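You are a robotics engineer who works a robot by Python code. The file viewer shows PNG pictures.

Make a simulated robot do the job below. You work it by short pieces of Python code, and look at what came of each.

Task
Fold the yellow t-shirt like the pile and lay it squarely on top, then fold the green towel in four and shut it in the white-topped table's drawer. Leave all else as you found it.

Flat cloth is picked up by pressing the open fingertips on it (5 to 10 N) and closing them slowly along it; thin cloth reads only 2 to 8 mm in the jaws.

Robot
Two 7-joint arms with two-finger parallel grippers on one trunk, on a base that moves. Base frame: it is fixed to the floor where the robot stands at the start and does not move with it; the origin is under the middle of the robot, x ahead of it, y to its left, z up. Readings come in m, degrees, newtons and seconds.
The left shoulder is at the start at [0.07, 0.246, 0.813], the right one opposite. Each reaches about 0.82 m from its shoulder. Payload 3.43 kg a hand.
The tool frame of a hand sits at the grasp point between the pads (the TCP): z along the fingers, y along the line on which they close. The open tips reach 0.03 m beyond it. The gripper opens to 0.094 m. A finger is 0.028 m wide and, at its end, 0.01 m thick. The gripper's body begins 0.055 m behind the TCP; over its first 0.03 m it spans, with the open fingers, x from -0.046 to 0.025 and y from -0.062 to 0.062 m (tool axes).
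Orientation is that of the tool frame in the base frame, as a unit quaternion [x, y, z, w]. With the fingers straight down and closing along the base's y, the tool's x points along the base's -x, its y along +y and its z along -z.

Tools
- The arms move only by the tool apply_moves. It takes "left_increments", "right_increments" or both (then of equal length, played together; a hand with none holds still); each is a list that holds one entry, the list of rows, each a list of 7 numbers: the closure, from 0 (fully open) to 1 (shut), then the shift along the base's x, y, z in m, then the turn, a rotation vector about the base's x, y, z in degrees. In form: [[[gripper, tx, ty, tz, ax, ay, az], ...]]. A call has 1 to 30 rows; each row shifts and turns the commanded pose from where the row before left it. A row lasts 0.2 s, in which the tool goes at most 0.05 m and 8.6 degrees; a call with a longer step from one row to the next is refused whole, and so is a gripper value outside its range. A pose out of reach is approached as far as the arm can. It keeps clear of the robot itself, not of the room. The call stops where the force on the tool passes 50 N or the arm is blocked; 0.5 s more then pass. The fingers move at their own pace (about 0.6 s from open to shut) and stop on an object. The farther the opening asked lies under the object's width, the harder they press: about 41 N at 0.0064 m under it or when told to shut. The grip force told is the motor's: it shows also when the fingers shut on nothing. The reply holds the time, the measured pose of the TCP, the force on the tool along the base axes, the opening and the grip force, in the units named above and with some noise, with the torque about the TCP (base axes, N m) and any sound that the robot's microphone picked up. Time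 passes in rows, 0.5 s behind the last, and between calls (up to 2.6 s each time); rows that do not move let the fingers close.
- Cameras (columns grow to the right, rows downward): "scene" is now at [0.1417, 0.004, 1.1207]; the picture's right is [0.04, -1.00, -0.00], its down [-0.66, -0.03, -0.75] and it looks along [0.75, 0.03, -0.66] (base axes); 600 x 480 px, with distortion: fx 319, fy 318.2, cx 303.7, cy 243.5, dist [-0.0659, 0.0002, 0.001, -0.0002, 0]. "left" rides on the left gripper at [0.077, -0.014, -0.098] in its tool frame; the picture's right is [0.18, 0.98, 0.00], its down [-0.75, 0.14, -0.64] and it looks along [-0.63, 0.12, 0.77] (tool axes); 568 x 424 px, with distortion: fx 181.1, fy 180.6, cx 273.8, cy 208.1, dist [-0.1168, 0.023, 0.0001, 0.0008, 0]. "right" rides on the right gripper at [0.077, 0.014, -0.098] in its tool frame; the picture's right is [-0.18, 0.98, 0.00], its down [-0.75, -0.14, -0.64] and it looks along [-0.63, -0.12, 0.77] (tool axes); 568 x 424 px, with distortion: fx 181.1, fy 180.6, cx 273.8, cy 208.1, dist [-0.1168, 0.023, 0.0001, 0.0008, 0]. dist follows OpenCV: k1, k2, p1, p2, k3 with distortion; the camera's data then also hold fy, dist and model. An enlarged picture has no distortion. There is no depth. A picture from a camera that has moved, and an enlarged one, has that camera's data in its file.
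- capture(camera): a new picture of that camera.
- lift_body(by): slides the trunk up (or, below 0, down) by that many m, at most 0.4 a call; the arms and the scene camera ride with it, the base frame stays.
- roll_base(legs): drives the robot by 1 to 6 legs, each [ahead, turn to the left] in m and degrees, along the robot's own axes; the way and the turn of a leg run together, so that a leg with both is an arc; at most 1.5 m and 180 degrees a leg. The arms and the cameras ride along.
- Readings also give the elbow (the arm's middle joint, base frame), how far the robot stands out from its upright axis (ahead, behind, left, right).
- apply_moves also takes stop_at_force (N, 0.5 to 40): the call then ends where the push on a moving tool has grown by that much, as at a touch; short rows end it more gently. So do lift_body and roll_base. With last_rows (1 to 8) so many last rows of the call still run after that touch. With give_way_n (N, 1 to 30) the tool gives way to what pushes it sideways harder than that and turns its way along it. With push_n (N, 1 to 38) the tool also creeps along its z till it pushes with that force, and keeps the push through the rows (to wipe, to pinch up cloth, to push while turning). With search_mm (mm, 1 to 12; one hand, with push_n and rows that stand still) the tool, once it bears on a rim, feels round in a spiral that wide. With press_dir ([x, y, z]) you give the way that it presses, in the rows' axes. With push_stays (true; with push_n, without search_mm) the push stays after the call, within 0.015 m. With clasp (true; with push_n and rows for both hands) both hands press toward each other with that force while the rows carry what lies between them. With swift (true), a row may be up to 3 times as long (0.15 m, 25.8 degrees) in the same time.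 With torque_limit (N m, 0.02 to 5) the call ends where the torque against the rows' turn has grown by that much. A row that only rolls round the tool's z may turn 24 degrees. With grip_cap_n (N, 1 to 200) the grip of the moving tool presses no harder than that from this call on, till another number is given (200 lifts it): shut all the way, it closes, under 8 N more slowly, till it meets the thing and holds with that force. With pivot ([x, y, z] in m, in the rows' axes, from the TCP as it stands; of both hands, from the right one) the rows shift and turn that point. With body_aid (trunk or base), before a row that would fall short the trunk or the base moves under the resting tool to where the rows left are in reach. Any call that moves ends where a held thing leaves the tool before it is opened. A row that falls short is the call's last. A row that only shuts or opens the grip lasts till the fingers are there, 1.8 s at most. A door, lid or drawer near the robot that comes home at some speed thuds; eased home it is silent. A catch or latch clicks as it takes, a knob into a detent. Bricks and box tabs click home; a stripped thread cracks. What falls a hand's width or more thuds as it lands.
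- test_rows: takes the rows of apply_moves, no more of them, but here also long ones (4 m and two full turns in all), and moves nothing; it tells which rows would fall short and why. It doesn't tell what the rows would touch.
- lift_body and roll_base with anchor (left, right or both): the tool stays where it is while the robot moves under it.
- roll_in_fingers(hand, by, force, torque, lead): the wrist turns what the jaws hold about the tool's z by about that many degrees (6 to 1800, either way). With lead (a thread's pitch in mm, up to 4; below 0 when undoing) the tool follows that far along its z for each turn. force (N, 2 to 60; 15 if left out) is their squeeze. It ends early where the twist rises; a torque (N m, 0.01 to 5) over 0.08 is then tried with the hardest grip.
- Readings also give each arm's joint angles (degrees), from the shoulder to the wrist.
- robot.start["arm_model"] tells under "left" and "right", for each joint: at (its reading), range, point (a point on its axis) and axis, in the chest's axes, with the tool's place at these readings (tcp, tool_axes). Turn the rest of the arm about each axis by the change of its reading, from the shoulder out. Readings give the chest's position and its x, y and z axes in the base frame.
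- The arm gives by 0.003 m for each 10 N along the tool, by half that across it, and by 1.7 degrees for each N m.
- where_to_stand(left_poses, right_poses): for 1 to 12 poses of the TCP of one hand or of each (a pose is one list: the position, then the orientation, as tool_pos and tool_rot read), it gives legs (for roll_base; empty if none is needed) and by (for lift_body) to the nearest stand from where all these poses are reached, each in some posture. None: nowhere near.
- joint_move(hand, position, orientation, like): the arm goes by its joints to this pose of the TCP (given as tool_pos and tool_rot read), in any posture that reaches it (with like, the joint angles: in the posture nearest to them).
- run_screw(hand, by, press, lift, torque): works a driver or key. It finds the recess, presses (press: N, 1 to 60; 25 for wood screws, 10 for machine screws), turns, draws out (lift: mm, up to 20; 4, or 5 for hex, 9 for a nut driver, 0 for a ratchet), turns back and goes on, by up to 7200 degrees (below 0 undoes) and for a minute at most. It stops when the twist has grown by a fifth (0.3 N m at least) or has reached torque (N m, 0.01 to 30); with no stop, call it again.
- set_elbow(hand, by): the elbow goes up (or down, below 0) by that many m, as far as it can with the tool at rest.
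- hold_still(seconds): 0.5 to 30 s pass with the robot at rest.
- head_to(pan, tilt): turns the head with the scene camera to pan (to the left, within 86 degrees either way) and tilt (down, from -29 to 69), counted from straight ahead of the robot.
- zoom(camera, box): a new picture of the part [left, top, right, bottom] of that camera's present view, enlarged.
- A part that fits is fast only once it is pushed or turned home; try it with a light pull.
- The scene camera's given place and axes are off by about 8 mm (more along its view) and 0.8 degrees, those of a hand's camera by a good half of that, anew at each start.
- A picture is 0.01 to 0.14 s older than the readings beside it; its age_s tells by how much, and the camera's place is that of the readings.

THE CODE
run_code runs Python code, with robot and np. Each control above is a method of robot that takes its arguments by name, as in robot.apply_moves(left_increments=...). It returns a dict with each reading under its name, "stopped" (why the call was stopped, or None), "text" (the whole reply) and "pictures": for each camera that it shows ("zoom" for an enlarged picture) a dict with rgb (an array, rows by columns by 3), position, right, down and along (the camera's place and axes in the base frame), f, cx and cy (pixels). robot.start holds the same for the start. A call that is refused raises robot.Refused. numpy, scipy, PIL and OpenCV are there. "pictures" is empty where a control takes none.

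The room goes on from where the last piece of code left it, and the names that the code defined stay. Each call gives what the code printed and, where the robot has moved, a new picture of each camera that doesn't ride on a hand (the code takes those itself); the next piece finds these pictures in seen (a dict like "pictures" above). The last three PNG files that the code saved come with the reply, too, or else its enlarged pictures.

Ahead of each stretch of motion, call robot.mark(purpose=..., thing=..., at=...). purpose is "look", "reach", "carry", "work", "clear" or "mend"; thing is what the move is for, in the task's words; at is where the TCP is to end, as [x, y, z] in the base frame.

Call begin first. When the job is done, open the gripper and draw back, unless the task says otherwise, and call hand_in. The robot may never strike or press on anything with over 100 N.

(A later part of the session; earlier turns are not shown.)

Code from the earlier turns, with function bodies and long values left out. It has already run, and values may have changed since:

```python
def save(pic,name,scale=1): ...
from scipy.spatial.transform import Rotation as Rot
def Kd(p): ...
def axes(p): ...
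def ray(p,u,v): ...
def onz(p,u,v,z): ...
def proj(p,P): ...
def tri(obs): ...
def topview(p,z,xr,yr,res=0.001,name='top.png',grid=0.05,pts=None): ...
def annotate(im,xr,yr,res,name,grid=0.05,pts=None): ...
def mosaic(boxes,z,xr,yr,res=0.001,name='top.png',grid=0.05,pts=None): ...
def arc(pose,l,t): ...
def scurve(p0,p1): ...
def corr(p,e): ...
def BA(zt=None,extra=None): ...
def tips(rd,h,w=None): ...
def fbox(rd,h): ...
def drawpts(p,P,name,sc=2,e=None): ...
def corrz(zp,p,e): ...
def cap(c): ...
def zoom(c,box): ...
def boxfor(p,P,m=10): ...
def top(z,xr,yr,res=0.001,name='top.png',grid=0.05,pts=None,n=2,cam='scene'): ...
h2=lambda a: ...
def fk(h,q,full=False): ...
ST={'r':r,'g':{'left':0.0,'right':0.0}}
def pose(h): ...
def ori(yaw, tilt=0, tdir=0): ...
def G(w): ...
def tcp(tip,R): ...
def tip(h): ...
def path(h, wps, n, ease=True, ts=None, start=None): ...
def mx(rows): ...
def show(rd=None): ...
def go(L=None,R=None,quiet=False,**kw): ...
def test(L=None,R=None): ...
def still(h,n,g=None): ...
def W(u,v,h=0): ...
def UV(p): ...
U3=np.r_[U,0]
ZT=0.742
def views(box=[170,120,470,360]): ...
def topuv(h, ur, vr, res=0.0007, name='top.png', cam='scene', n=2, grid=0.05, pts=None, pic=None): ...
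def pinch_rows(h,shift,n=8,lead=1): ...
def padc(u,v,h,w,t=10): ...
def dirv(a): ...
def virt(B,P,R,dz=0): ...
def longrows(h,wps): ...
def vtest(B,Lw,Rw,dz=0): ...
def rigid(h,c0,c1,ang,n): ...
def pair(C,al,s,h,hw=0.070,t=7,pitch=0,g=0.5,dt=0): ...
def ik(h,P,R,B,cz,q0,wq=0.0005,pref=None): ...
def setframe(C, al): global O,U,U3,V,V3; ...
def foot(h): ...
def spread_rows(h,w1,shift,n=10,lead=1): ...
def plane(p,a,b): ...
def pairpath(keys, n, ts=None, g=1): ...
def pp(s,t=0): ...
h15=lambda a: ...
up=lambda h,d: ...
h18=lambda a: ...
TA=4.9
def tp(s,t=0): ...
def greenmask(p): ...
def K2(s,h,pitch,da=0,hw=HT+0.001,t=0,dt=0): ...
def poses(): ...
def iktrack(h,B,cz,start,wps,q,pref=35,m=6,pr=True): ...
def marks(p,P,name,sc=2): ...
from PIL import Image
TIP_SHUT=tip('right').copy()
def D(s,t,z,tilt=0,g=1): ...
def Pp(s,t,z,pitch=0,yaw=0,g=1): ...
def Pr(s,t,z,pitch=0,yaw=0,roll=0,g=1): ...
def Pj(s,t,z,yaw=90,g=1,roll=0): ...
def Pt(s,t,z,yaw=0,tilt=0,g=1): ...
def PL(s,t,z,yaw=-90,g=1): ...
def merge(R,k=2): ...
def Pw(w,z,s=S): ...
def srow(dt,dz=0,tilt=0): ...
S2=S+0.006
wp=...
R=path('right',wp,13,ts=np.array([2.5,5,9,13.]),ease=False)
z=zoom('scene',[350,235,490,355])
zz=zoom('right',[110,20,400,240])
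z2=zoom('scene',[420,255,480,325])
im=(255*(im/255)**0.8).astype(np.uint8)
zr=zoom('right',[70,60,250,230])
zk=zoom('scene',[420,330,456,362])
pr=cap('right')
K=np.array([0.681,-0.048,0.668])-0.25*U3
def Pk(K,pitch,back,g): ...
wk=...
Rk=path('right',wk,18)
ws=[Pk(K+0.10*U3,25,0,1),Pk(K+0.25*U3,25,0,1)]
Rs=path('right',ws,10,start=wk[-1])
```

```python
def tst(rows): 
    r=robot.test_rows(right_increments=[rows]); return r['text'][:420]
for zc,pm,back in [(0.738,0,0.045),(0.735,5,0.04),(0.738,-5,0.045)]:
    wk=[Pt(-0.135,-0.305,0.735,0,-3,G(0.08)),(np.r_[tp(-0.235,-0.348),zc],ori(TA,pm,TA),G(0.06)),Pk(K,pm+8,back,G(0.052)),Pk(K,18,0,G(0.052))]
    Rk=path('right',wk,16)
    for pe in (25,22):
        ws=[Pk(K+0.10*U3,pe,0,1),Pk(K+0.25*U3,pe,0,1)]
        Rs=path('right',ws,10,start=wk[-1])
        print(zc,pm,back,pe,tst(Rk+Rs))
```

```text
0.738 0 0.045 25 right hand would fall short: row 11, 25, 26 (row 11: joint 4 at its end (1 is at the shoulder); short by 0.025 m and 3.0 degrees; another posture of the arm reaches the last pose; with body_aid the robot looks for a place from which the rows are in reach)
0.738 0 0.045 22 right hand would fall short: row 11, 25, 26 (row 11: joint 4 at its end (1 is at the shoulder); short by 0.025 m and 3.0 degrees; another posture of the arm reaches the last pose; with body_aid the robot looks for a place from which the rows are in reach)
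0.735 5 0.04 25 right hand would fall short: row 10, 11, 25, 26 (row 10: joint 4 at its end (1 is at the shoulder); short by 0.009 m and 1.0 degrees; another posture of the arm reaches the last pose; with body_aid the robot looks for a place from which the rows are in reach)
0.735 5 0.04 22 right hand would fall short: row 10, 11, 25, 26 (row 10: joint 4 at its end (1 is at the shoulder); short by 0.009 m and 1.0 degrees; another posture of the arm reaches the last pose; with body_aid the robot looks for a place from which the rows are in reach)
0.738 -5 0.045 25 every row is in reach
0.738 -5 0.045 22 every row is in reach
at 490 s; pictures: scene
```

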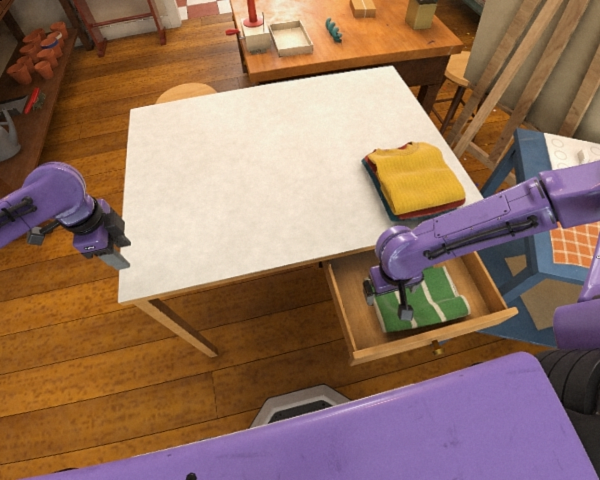

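```python
def Pq(s,t,z,pitch,g): return (np.r_[tp(s,t),z],ori(TA,pitch,TA),g)
best=None
for p2,p3 in [(-5,3),(-8,0),(-10,-2),(-12,-5)]:
    wk=[Pt(-0.14,-0.305,0.735,0,-3,G(0.08)),Pq(-0.245,-0.35,0.74,p2,G(0.06)),Pq(-0.271,-0.353,0.703,p3,G(0.052)),Pk(K,18,0,G(0.052))]
    Rk=path('right',wk,18)
    ws=[Pk(K+0.10*U3,25,0,1),Pk(K+0.25*U3,25,0,1)]
    Rs=path('right',ws,10,start=wk[-1])
    tx=tst(Rk+Rs); print(p2,p3,tx)
    if tx.startswith('every') and best is None: best=(wk,Rk)
if best:
    wk,Rk=best
    p,Rr=pose('right')
    for r in Rk:
        p=p+r[1:4]; Rr=Rot.from_rotvec(np.radians(r[4:7]))*Rr; tt=p+Rr.apply([0,0,0.03]); print(UV(tt).round(3),tt[2].round(3),round(r[0],2))
```

```text
-5 3 every row is in reach
-8 0 every row is in reach
-10 -2 every row is in reach
-12 -5 every row is in reach
[-0.114 -0.285] 0.699 0.01
[-0.119 -0.289] 0.71 0.04
[-0.128 -0.297] 0.726 0.09
[-0.139 -0.305] 0.735 0.15
[-0.154 -0.313] 0.737 0.18
[-0.173 -0.323] 0.738 0.22
[-0.193 -0.332] 0.739 0.26
[-0.213 -0.34 ] 0.74 0.29
[-0.232 -0.347] 0.74 0.33
[-0.247 -0.35 ] 0.74 0.37
[-0.261 -0.352] 0.727 0.4
[-0.27  -0.353] 0.707 0.44
[-0.271 -0.353] 0.694 0.45
[-0.27  -0.353] 0.682 0.45
[-0.268 -0.353] 0.671 0.45
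[-0.264 -0.353] 0.663 0.45
[-0.26  -0.353] 0.658 0.45
[-0.258 -0.353] 0.657 0.45
at 490 s; pictures: scene
```

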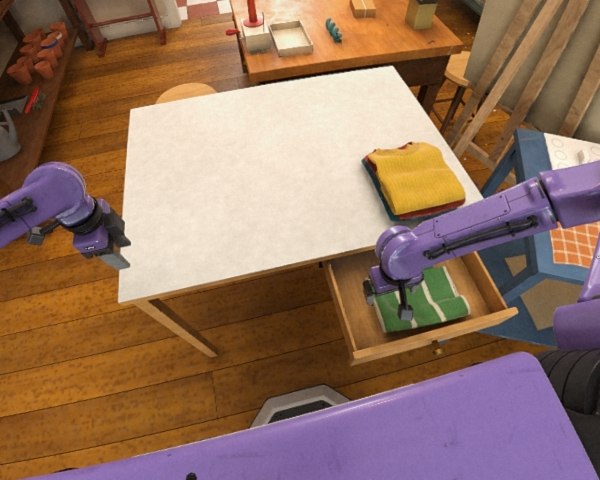

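```python
w1_=[Pt(-0.135,-0.303,0.732,0,-3,G(0.08)),Pq(-0.19,-0.335,0.741,-3,G(0.066))]
R=path('right',w1_,7)
robot.mark(purpose='clear',thing='green towel',at=[float(x) for x in tcp(w1_[-1][0],w1_[-1][1])])
go(R=R)
z=zoom('scene',[360,240,490,350]); save(z,'z.png',1.6)
zr=zoom('right',[140,110,420,260]); save(zr,'z2.png',1.8)
topuv(0.642-ZT,(-0.25,0.03),(-0.55,-0.2),0.0004,name='top.png')
```

```text
t 492.4 stopped: None
left tip [0.6999 0.5796 0.8247] F [-0.3, 0.5, 0.5] w 0.0432 gf 0.0 q [93.0, 56.8, 73.0, 97.9, -65.1, -88.9, -22.6] elb [0.403, 0.744, 1.135]
right tip [ 0.5008 -0.0452  0.74  ] F [0.9, 0.3, 0.3] w 0.0652 gf 0.1 q [116.5, 97.1, 25.5, 138.3, -97.0, -83.0, 72.5] elb [0.298, -0.277, 1.1]
base [0.1912, 0.252, 5.0] chest z 1.1369
>> right joints allow a turn about the tool's z of: [100.0, -240.0]
>> stops so far: 1
at 492 s; pictures: scene, z.png, z2.png, top.png
```

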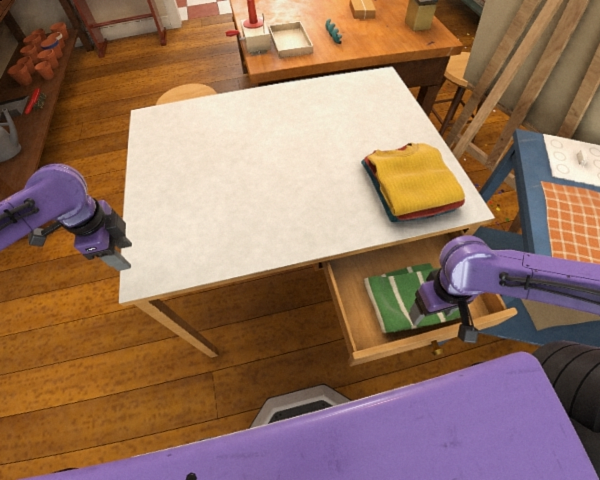

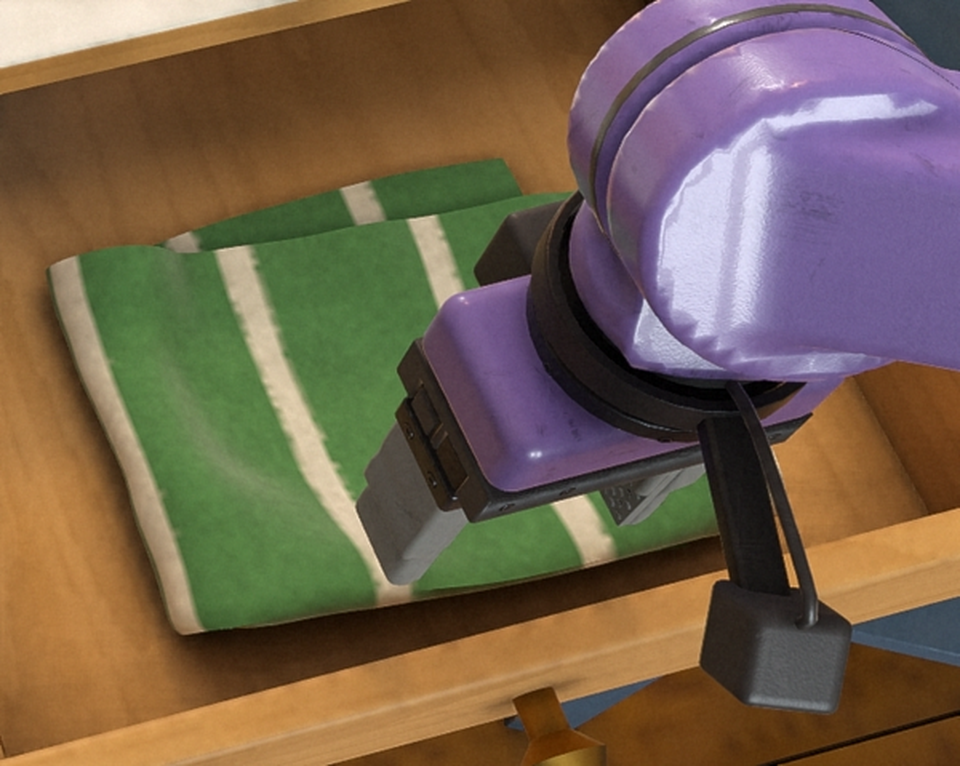

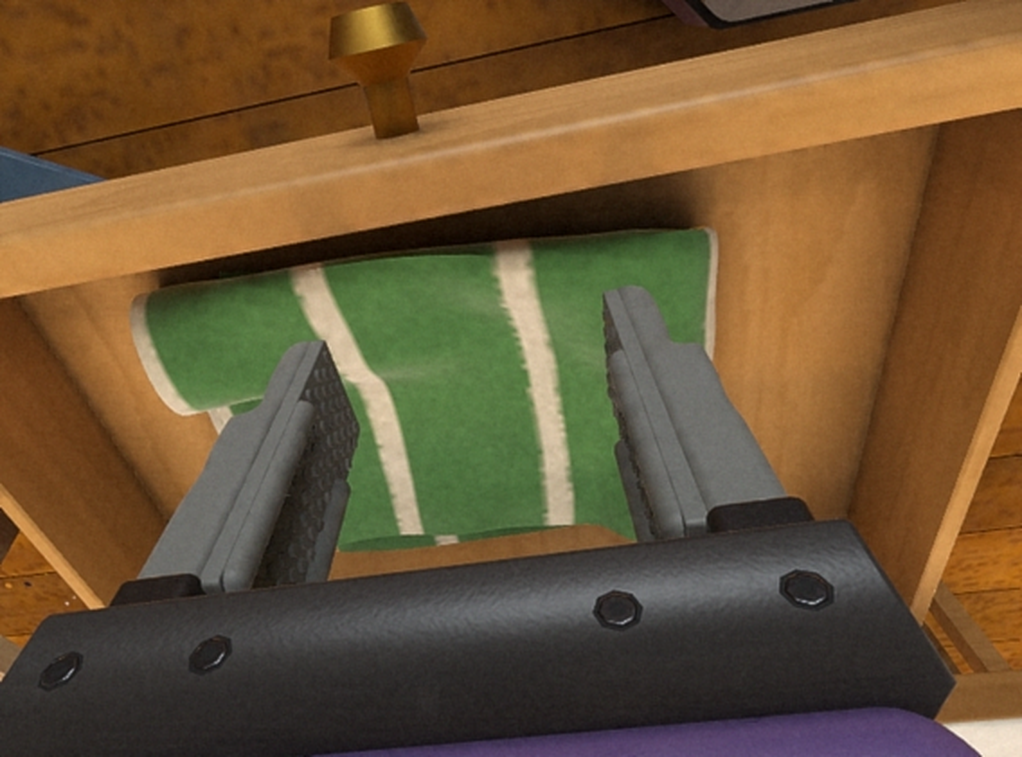

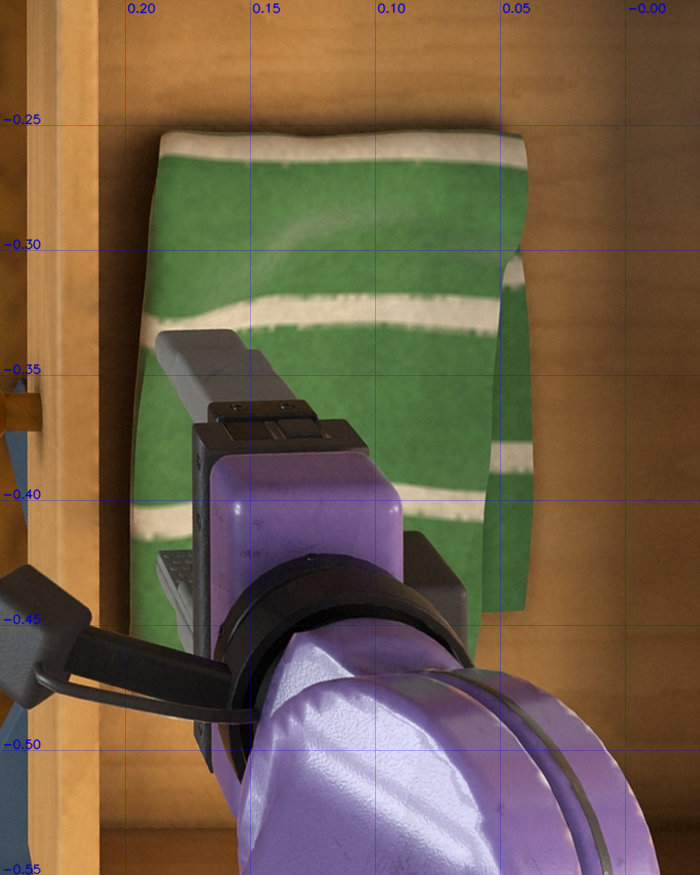

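```python
X,e=tri([(zr,378/1.8,44/1.8),(zk,426/1.4,407/1.4)]); print(X,UV(X),e)
wk=[Pq(-0.245,-0.35,0.74,-5,G(0.058)),Pq(-0.271,-0.353,0.703,3,G(0.052)),Pk(K,18,0,G(0.052))]
Rk=path('right',wk,13)
ws=[Pk(K+0.10*U3,25,0,1),Pk(K+0.25*U3,25,0,1)]
tx=tst(Rk+path('right',ws,10,start=wk[-1])); print(tx)
if tx.startswith('every') and np.linalg.norm(X-K)<0.012:
    robot.mark(purpose='reach',thing="white-topped table's drawer",at=[float(x) for x in tcp(wk[-1][0],wk[-1][1])])
    go(R=Rk)
    zr=zoom('right',[140,90,420,260]); save(zr,'z2.png',1.8)
    z=zoom('scene',[360,240,490,370]); save(z,'z.png',1.6)
```

```text
[ 0.4339 -0.067   0.6747] [-0.2591 -0.3512] [0.000547187993214139, 0.0005471879932141725]
every row is in reach
t 495.4 stopped: None
left tip [0.7    0.5796 0.8246] F [0.2, 0.5, 0.6] w 0.0432 gf 0.0 q [93.0, 56.8, 73.0, 97.9, -65.0, -88.9, -22.6] elb [0.403, 0.744, 1.135]
right tip [ 0.4356 -0.0697  0.6568] F [0.1, 0.0, 0.7] w 0.0522 gf 0.0 q [104.0, 134.8, 13.2, 136.1, -152.3, -50.6, 48.4] elb [0.114, -0.214, 1.058]
base [0.1912, 0.252, 5.0] chest z 1.1365
>> right joints allow a turn about the tool's z of: [130.0, -260.0]
>> stops so far: 1
at 495 s; pictures: scene, z2.png, z.png
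```

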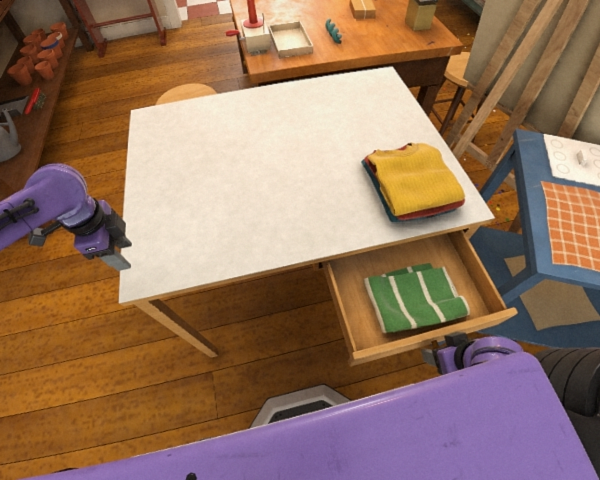

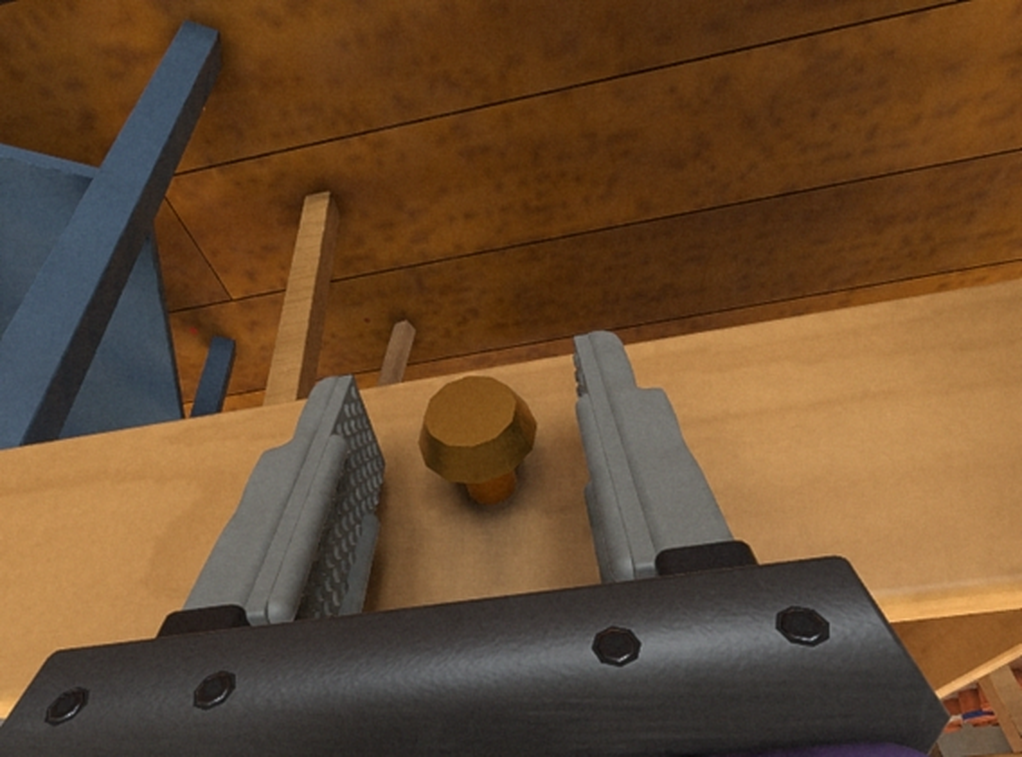

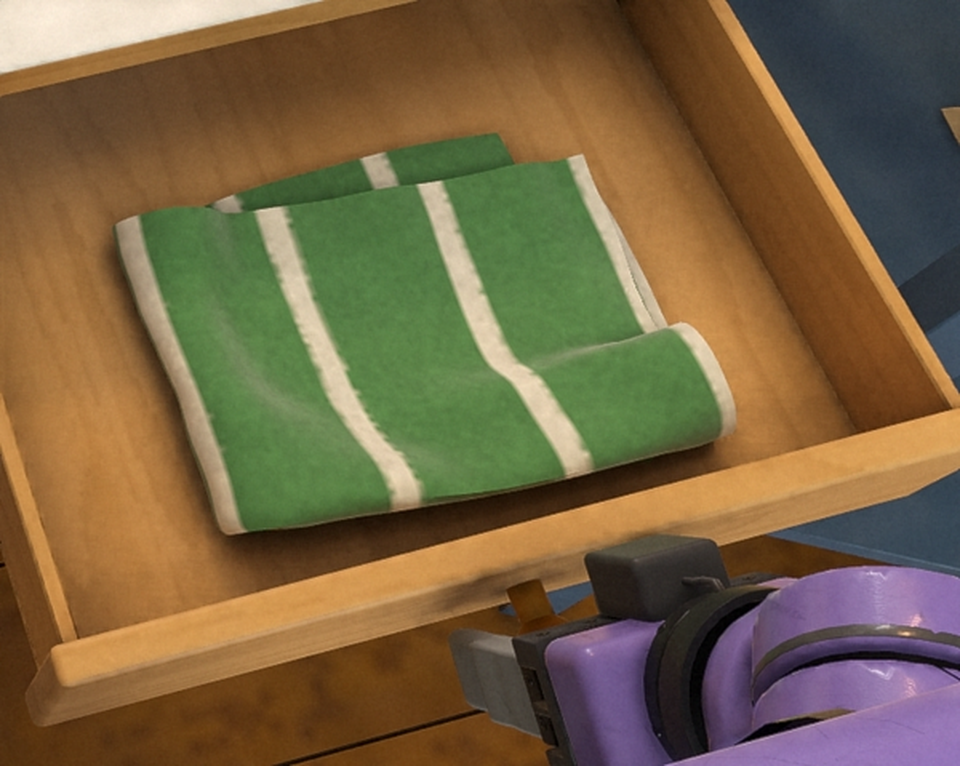

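```python
st=(tip('right'),pose('right')[1],1.0)
ws=[Pk(K+0.10*U3,25,0,1),Pk(K+0.222*U3,25,0,1)]
rows=[[1.0,0,0,0,0,0,0]]*2+path('right',ws,13,start=st)
print(tst(rows+[[1.0,*map(float,U3*0.03),0,0,0]]))
robot.mark(purpose='work',thing="white-topped table's drawer",at=[float(x) for x in tcp(TIP_SHUT,ori(TA,25,TA))])
go(R=rows)
print(UV(tip('right')),ST['r']['right_wrist_torque'])
z=zoom('scene',[310,200,510,330]); save(z,'z.png',1.6)
pr=cap('right'); save(pr,'r.png',2)
```

```text
every row is in reach
t 499.0 stopped: None
left tip [0.6991 0.5796 0.8253] F [-0.4, 0.9, 0.3] w 0.0432 gf 0.1 q [93.0, 56.8, 73.0, 97.9, -65.1, -88.9, -22.6] elb [0.403, 0.744, 1.135]
right tip [ 0.6544 -0.0501  0.6576] F [-10.0, -1.5, 2.9] w 0.0275 gf 41.0 q [159.9, 130.1, -11.1, 114.4, -133.9, -67.1, 49.0] elb [0.263, -0.209, 0.944]
base [0.1912, 0.252, 5.0] chest z 1.1366
>> right joints allow a turn about the tool's z of: [130.0, -230.0]
>> stops so far: 1
[-0.0379 -0.3532] [-0.18, 0.45, 0.0]
at 499 s; pictures: scene, z.png, r.png
```

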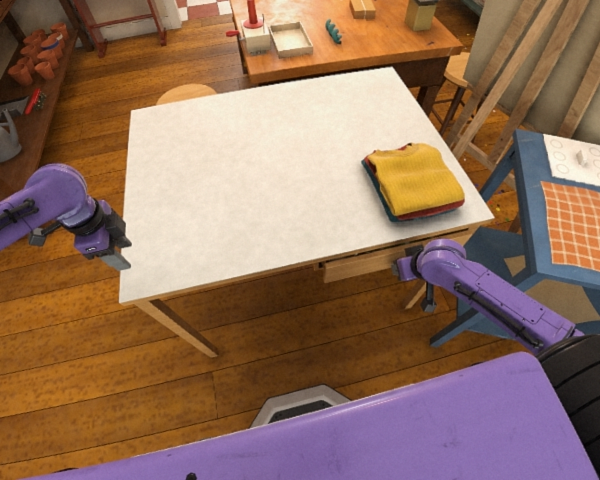

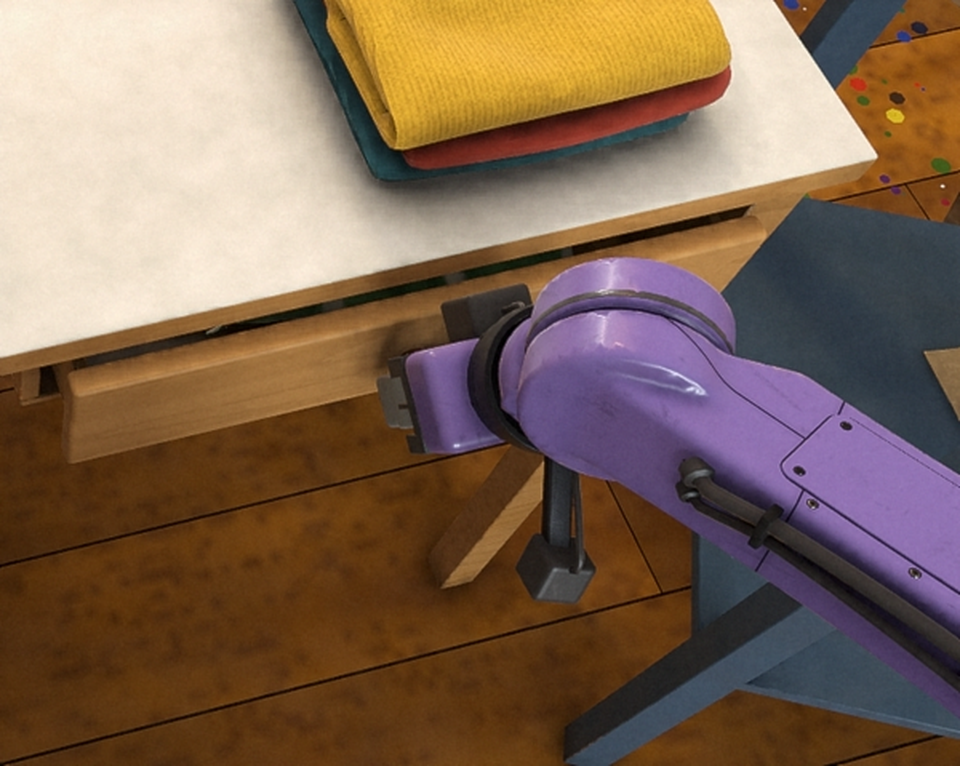

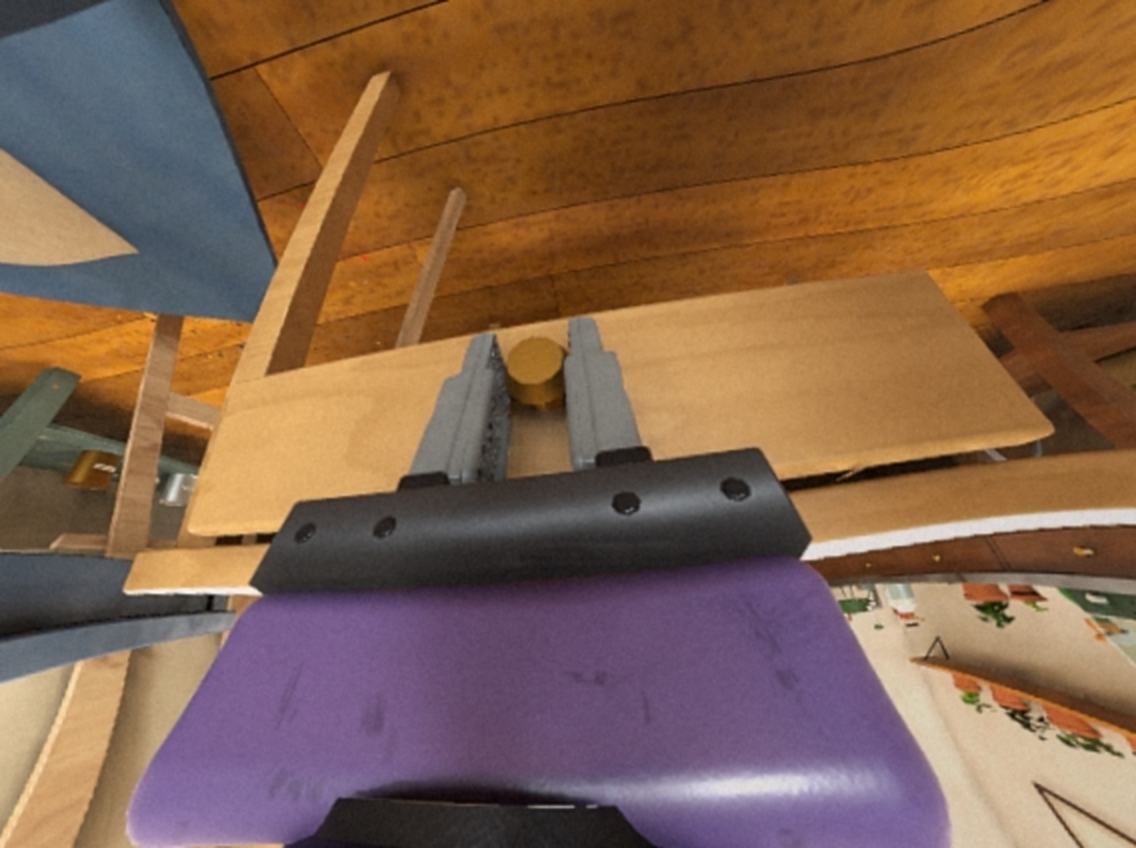

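```python
rows=[[1.0,*map(float,U3*0.005),0,0,0]]*5+[[1.0,*map(float,U3*0.002),0,0,0]]*9
print(tst(rows))
go(R=rows,stop_at_force=8)
print(UV(tip('right')),UV(TIP_SHUT),ST['r']['right_wrist_torque']); print(ST['r']['text'][:200], ST['r']['text'][-300:])
z=zoom('scene',[310,200,510,330]); save(z,'z.png',1.6)
pr=cap('right'); save(pr,'r.png',2)
```

```text
right hand would fall short: row 14 (row 14: joint 1, 2 at its end (1 is at the shoulder); short by 0.004 m and 0.0 degrees; another posture of the arm reaches the last pose; with body_aid the robot looks for a place from which the rows are in reach)
t 501.7 stopped: stopped in row 11 (right hand): the force on the tool changed by as much as was asked; the commanded pose now lies on the row's line, as far along as the tool got
left tip [0.6991 0.5797 0.8252] F [-0.2, 0.3, 0.7] w 0.0432 gf 0.0 q [93.0, 56.8, 73.0, 97.9, -65.1, -88.9, -22.6] elb [0.403, 0.744, 1.135]
right tip [ 0.6844 -0.0477  0.6577] F [-6.2, -2.7, 1.9] w 0.0275 gf 41.4 q [165.7, 137.4, -10.0, 109.5, -132.5, -71.6, 43.1] elb [0.274, -0.182, 0.917]
base [0.1914, 0.252, 5.0] chest z 1.1369
>> right joints allow a turn about the tool's z of: [130.0, -210.0]
>> stops so far: 1
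>> stopped in row 11 (right hand): the force on the tool changed by as much as was asked; the commanded pose now lies on the row's line, as far along as the tool got
[-0.0078 -0.3533] [-0.0063 -0.3522] [0.07, 0.31, -0.06]
time: 501.7
left_tool_pos: [0.699, 0.5797, 0.8552]
left_tool_rot: [0.675, 0.738, 0.002, 0.001]
left_wrist_force: [-0.2, 0.3, 0.7]
left_wrist_torque: [-0.03, -0.04, 0.0]
left_grip_width: 0.0432
left_gr ]
chest axes: [[0.9962, 0.0859, -0.0156], [-0.0859, 0.9963, 0.0], [0.0155, 0.0014, 0.9999]]
head pan, tilt: [-13.9, 60.0]
stops so far: 1
stopped in row 11 (right hand): the force on the tool changed by as much as was asked; the commanded pose now lies on the row's line, as far along as the tool got
at 502 s; pictures: scene, z.png, r.png
```

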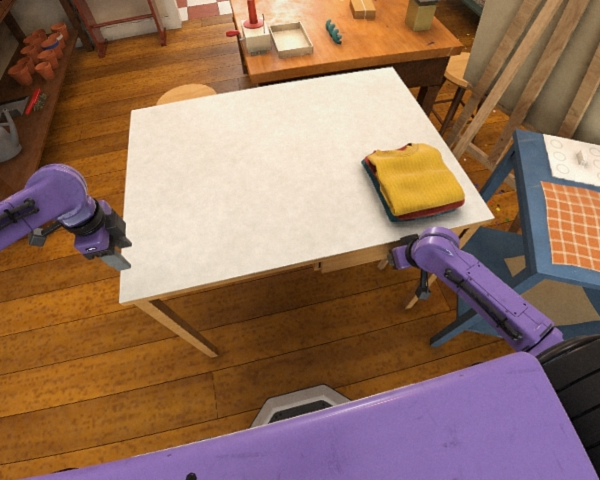

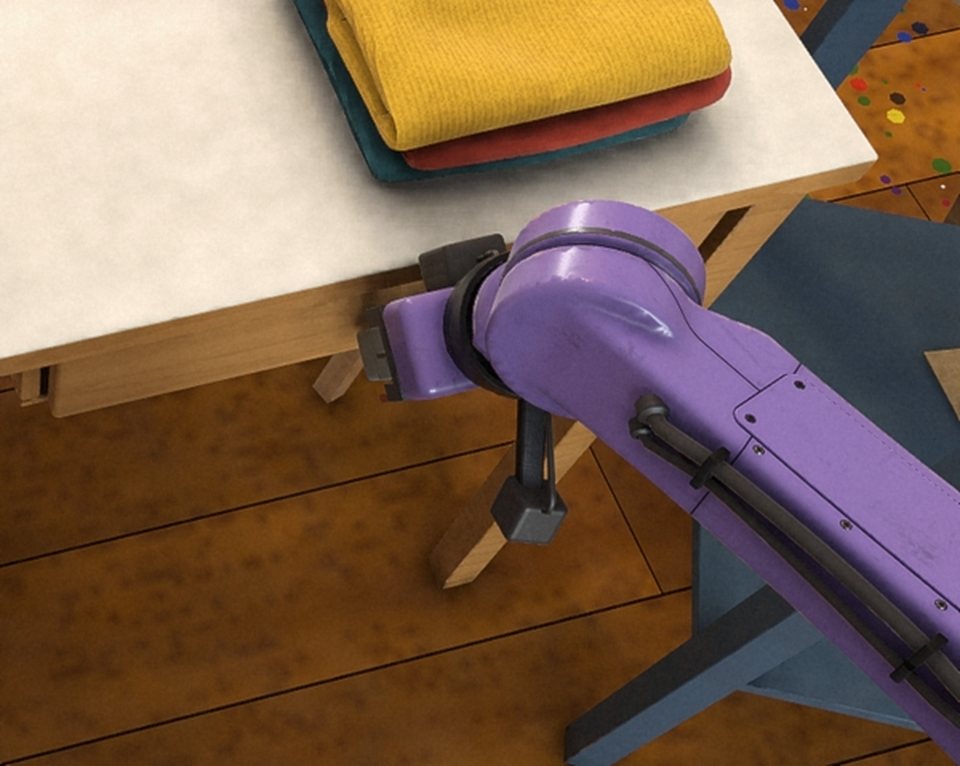

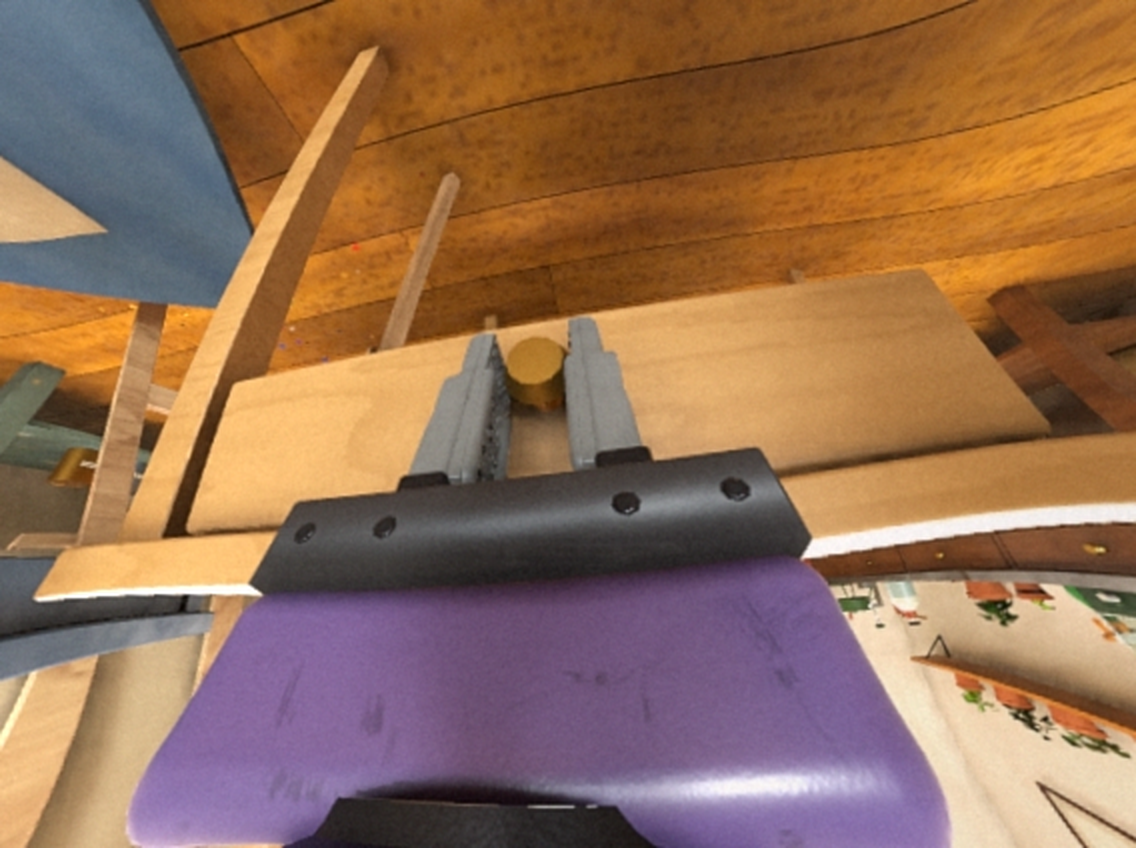

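```python
t0=tip('right'); R0=pose('right')[1]
wc=[(t0,R0,G(0.05)),(t0-U3*0.035+[0,0,0.02],R0,G(0.075)),(t0-U3*0.125+[0,0,0.075],ori(TA,15,TA),0.0)]
R=path('right',wc,13,ts=np.array([2.5,6,13.]),ease=False)
tx=tst(R); print(tx)
if tx.startswith('every'):
    robot.mark(purpose='clear',thing="white-topped table's drawer",at=[float(x) for x in tcp(wc[-1][0],wc[-1][1])])
    go(R=R)
    z=zoom('scene',[300,120,520,310]); save(z,'z.png',1.7)
    pr=cap('right'); save(pr,'r.png',2)
    topuv(0.07,(-0.05,0.40),(-0.65,-0.2),0.0006,name='top.png')
```

```text
every row is in reach
t 506.5 stopped: None
left tip [0.6998 0.5787 0.8249] F [-0.2, 0.2, 0.4] w 0.0432 gf 0.1 q [93.1, 56.7, 72.9, 98.0, -65.1, -88.9, -22.4] elb [0.403, 0.744, 1.135]
right tip [ 0.5614 -0.0578  0.7327] F [-0.1, 0.1, 0.3] w 0.0916 gf 0.1 q [133.5, 126.9, 13.7, 136.9, -119.5, -83.6, 55.6] elb [0.201, -0.232, 0.998]
base [0.1912, 0.252, 5.0] chest z 1.1369
>> right joints allow a turn about the tool's z of: [120.0, -240.0]
>> stops so far: 1
at 507 s; pictures: scene, z.png, r.png, top.png
```

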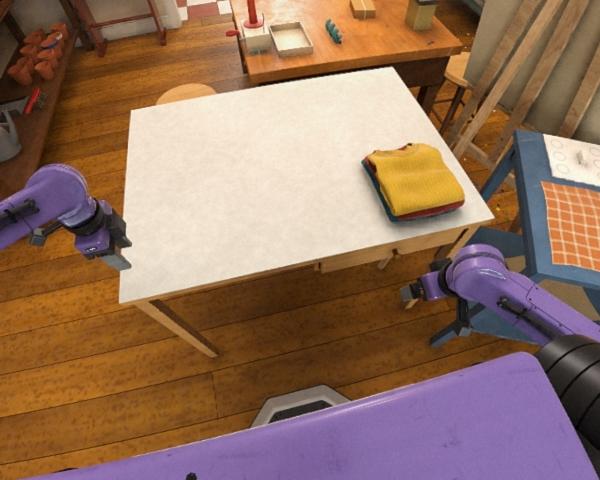

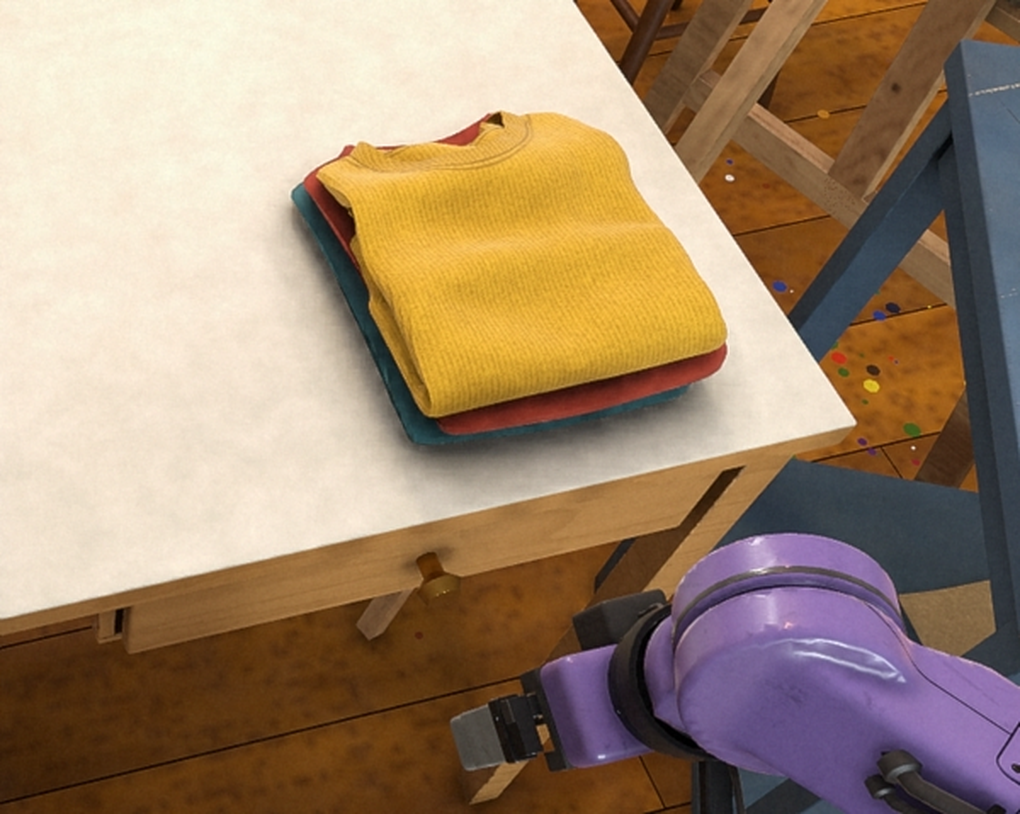

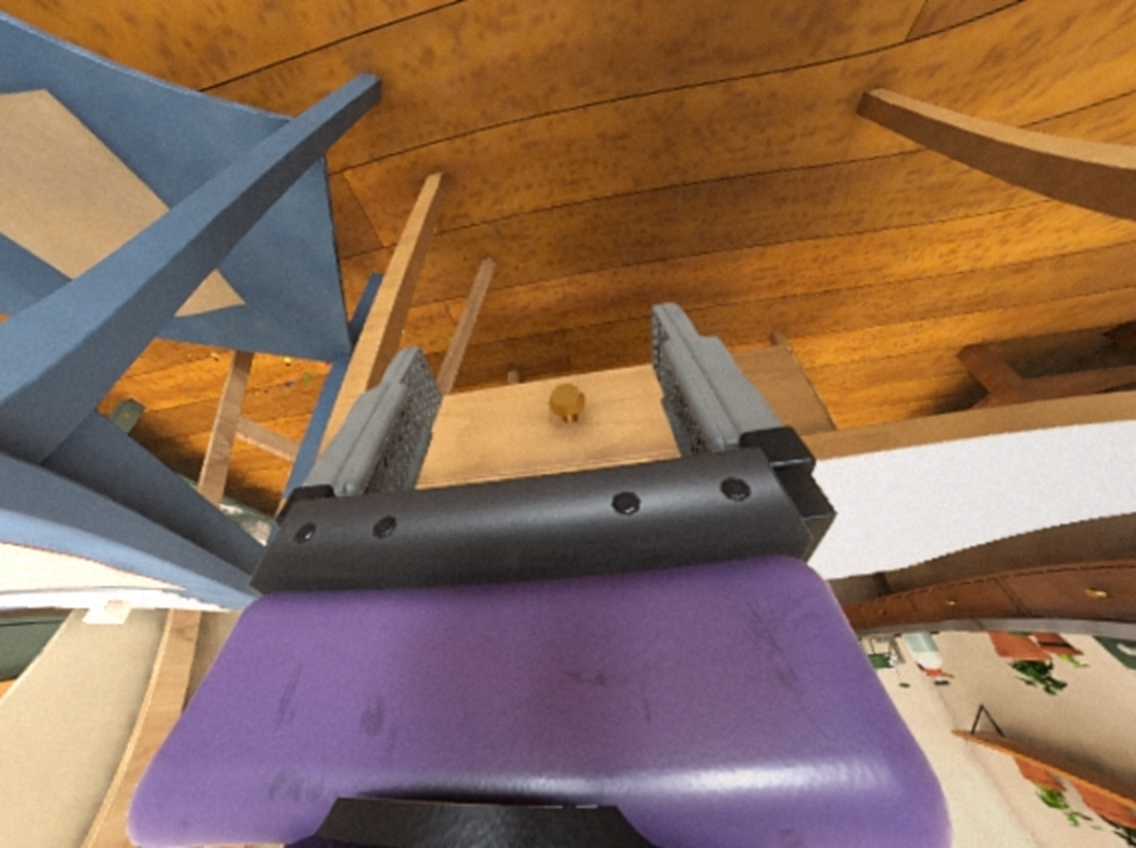

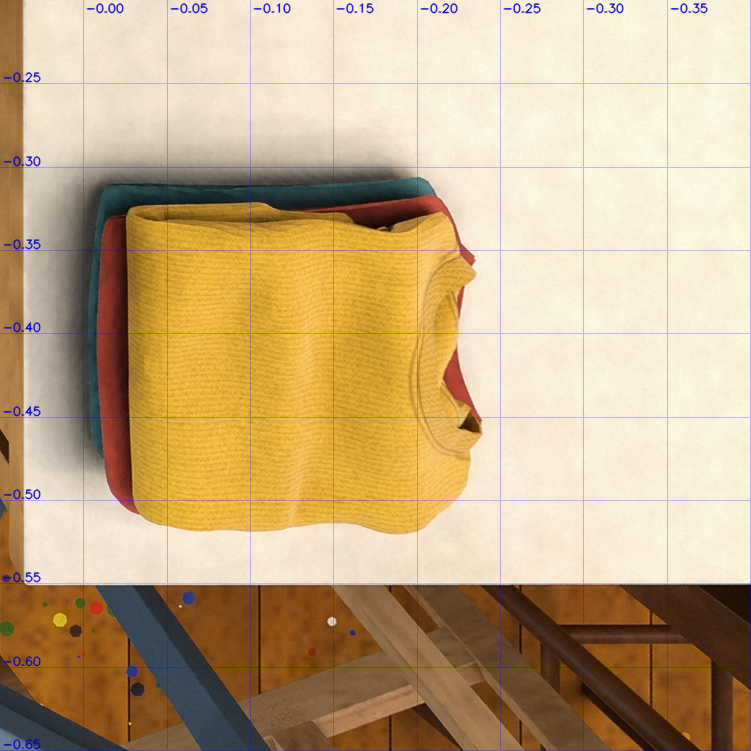

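Request:
hand_in()

```text
Handed in.
```

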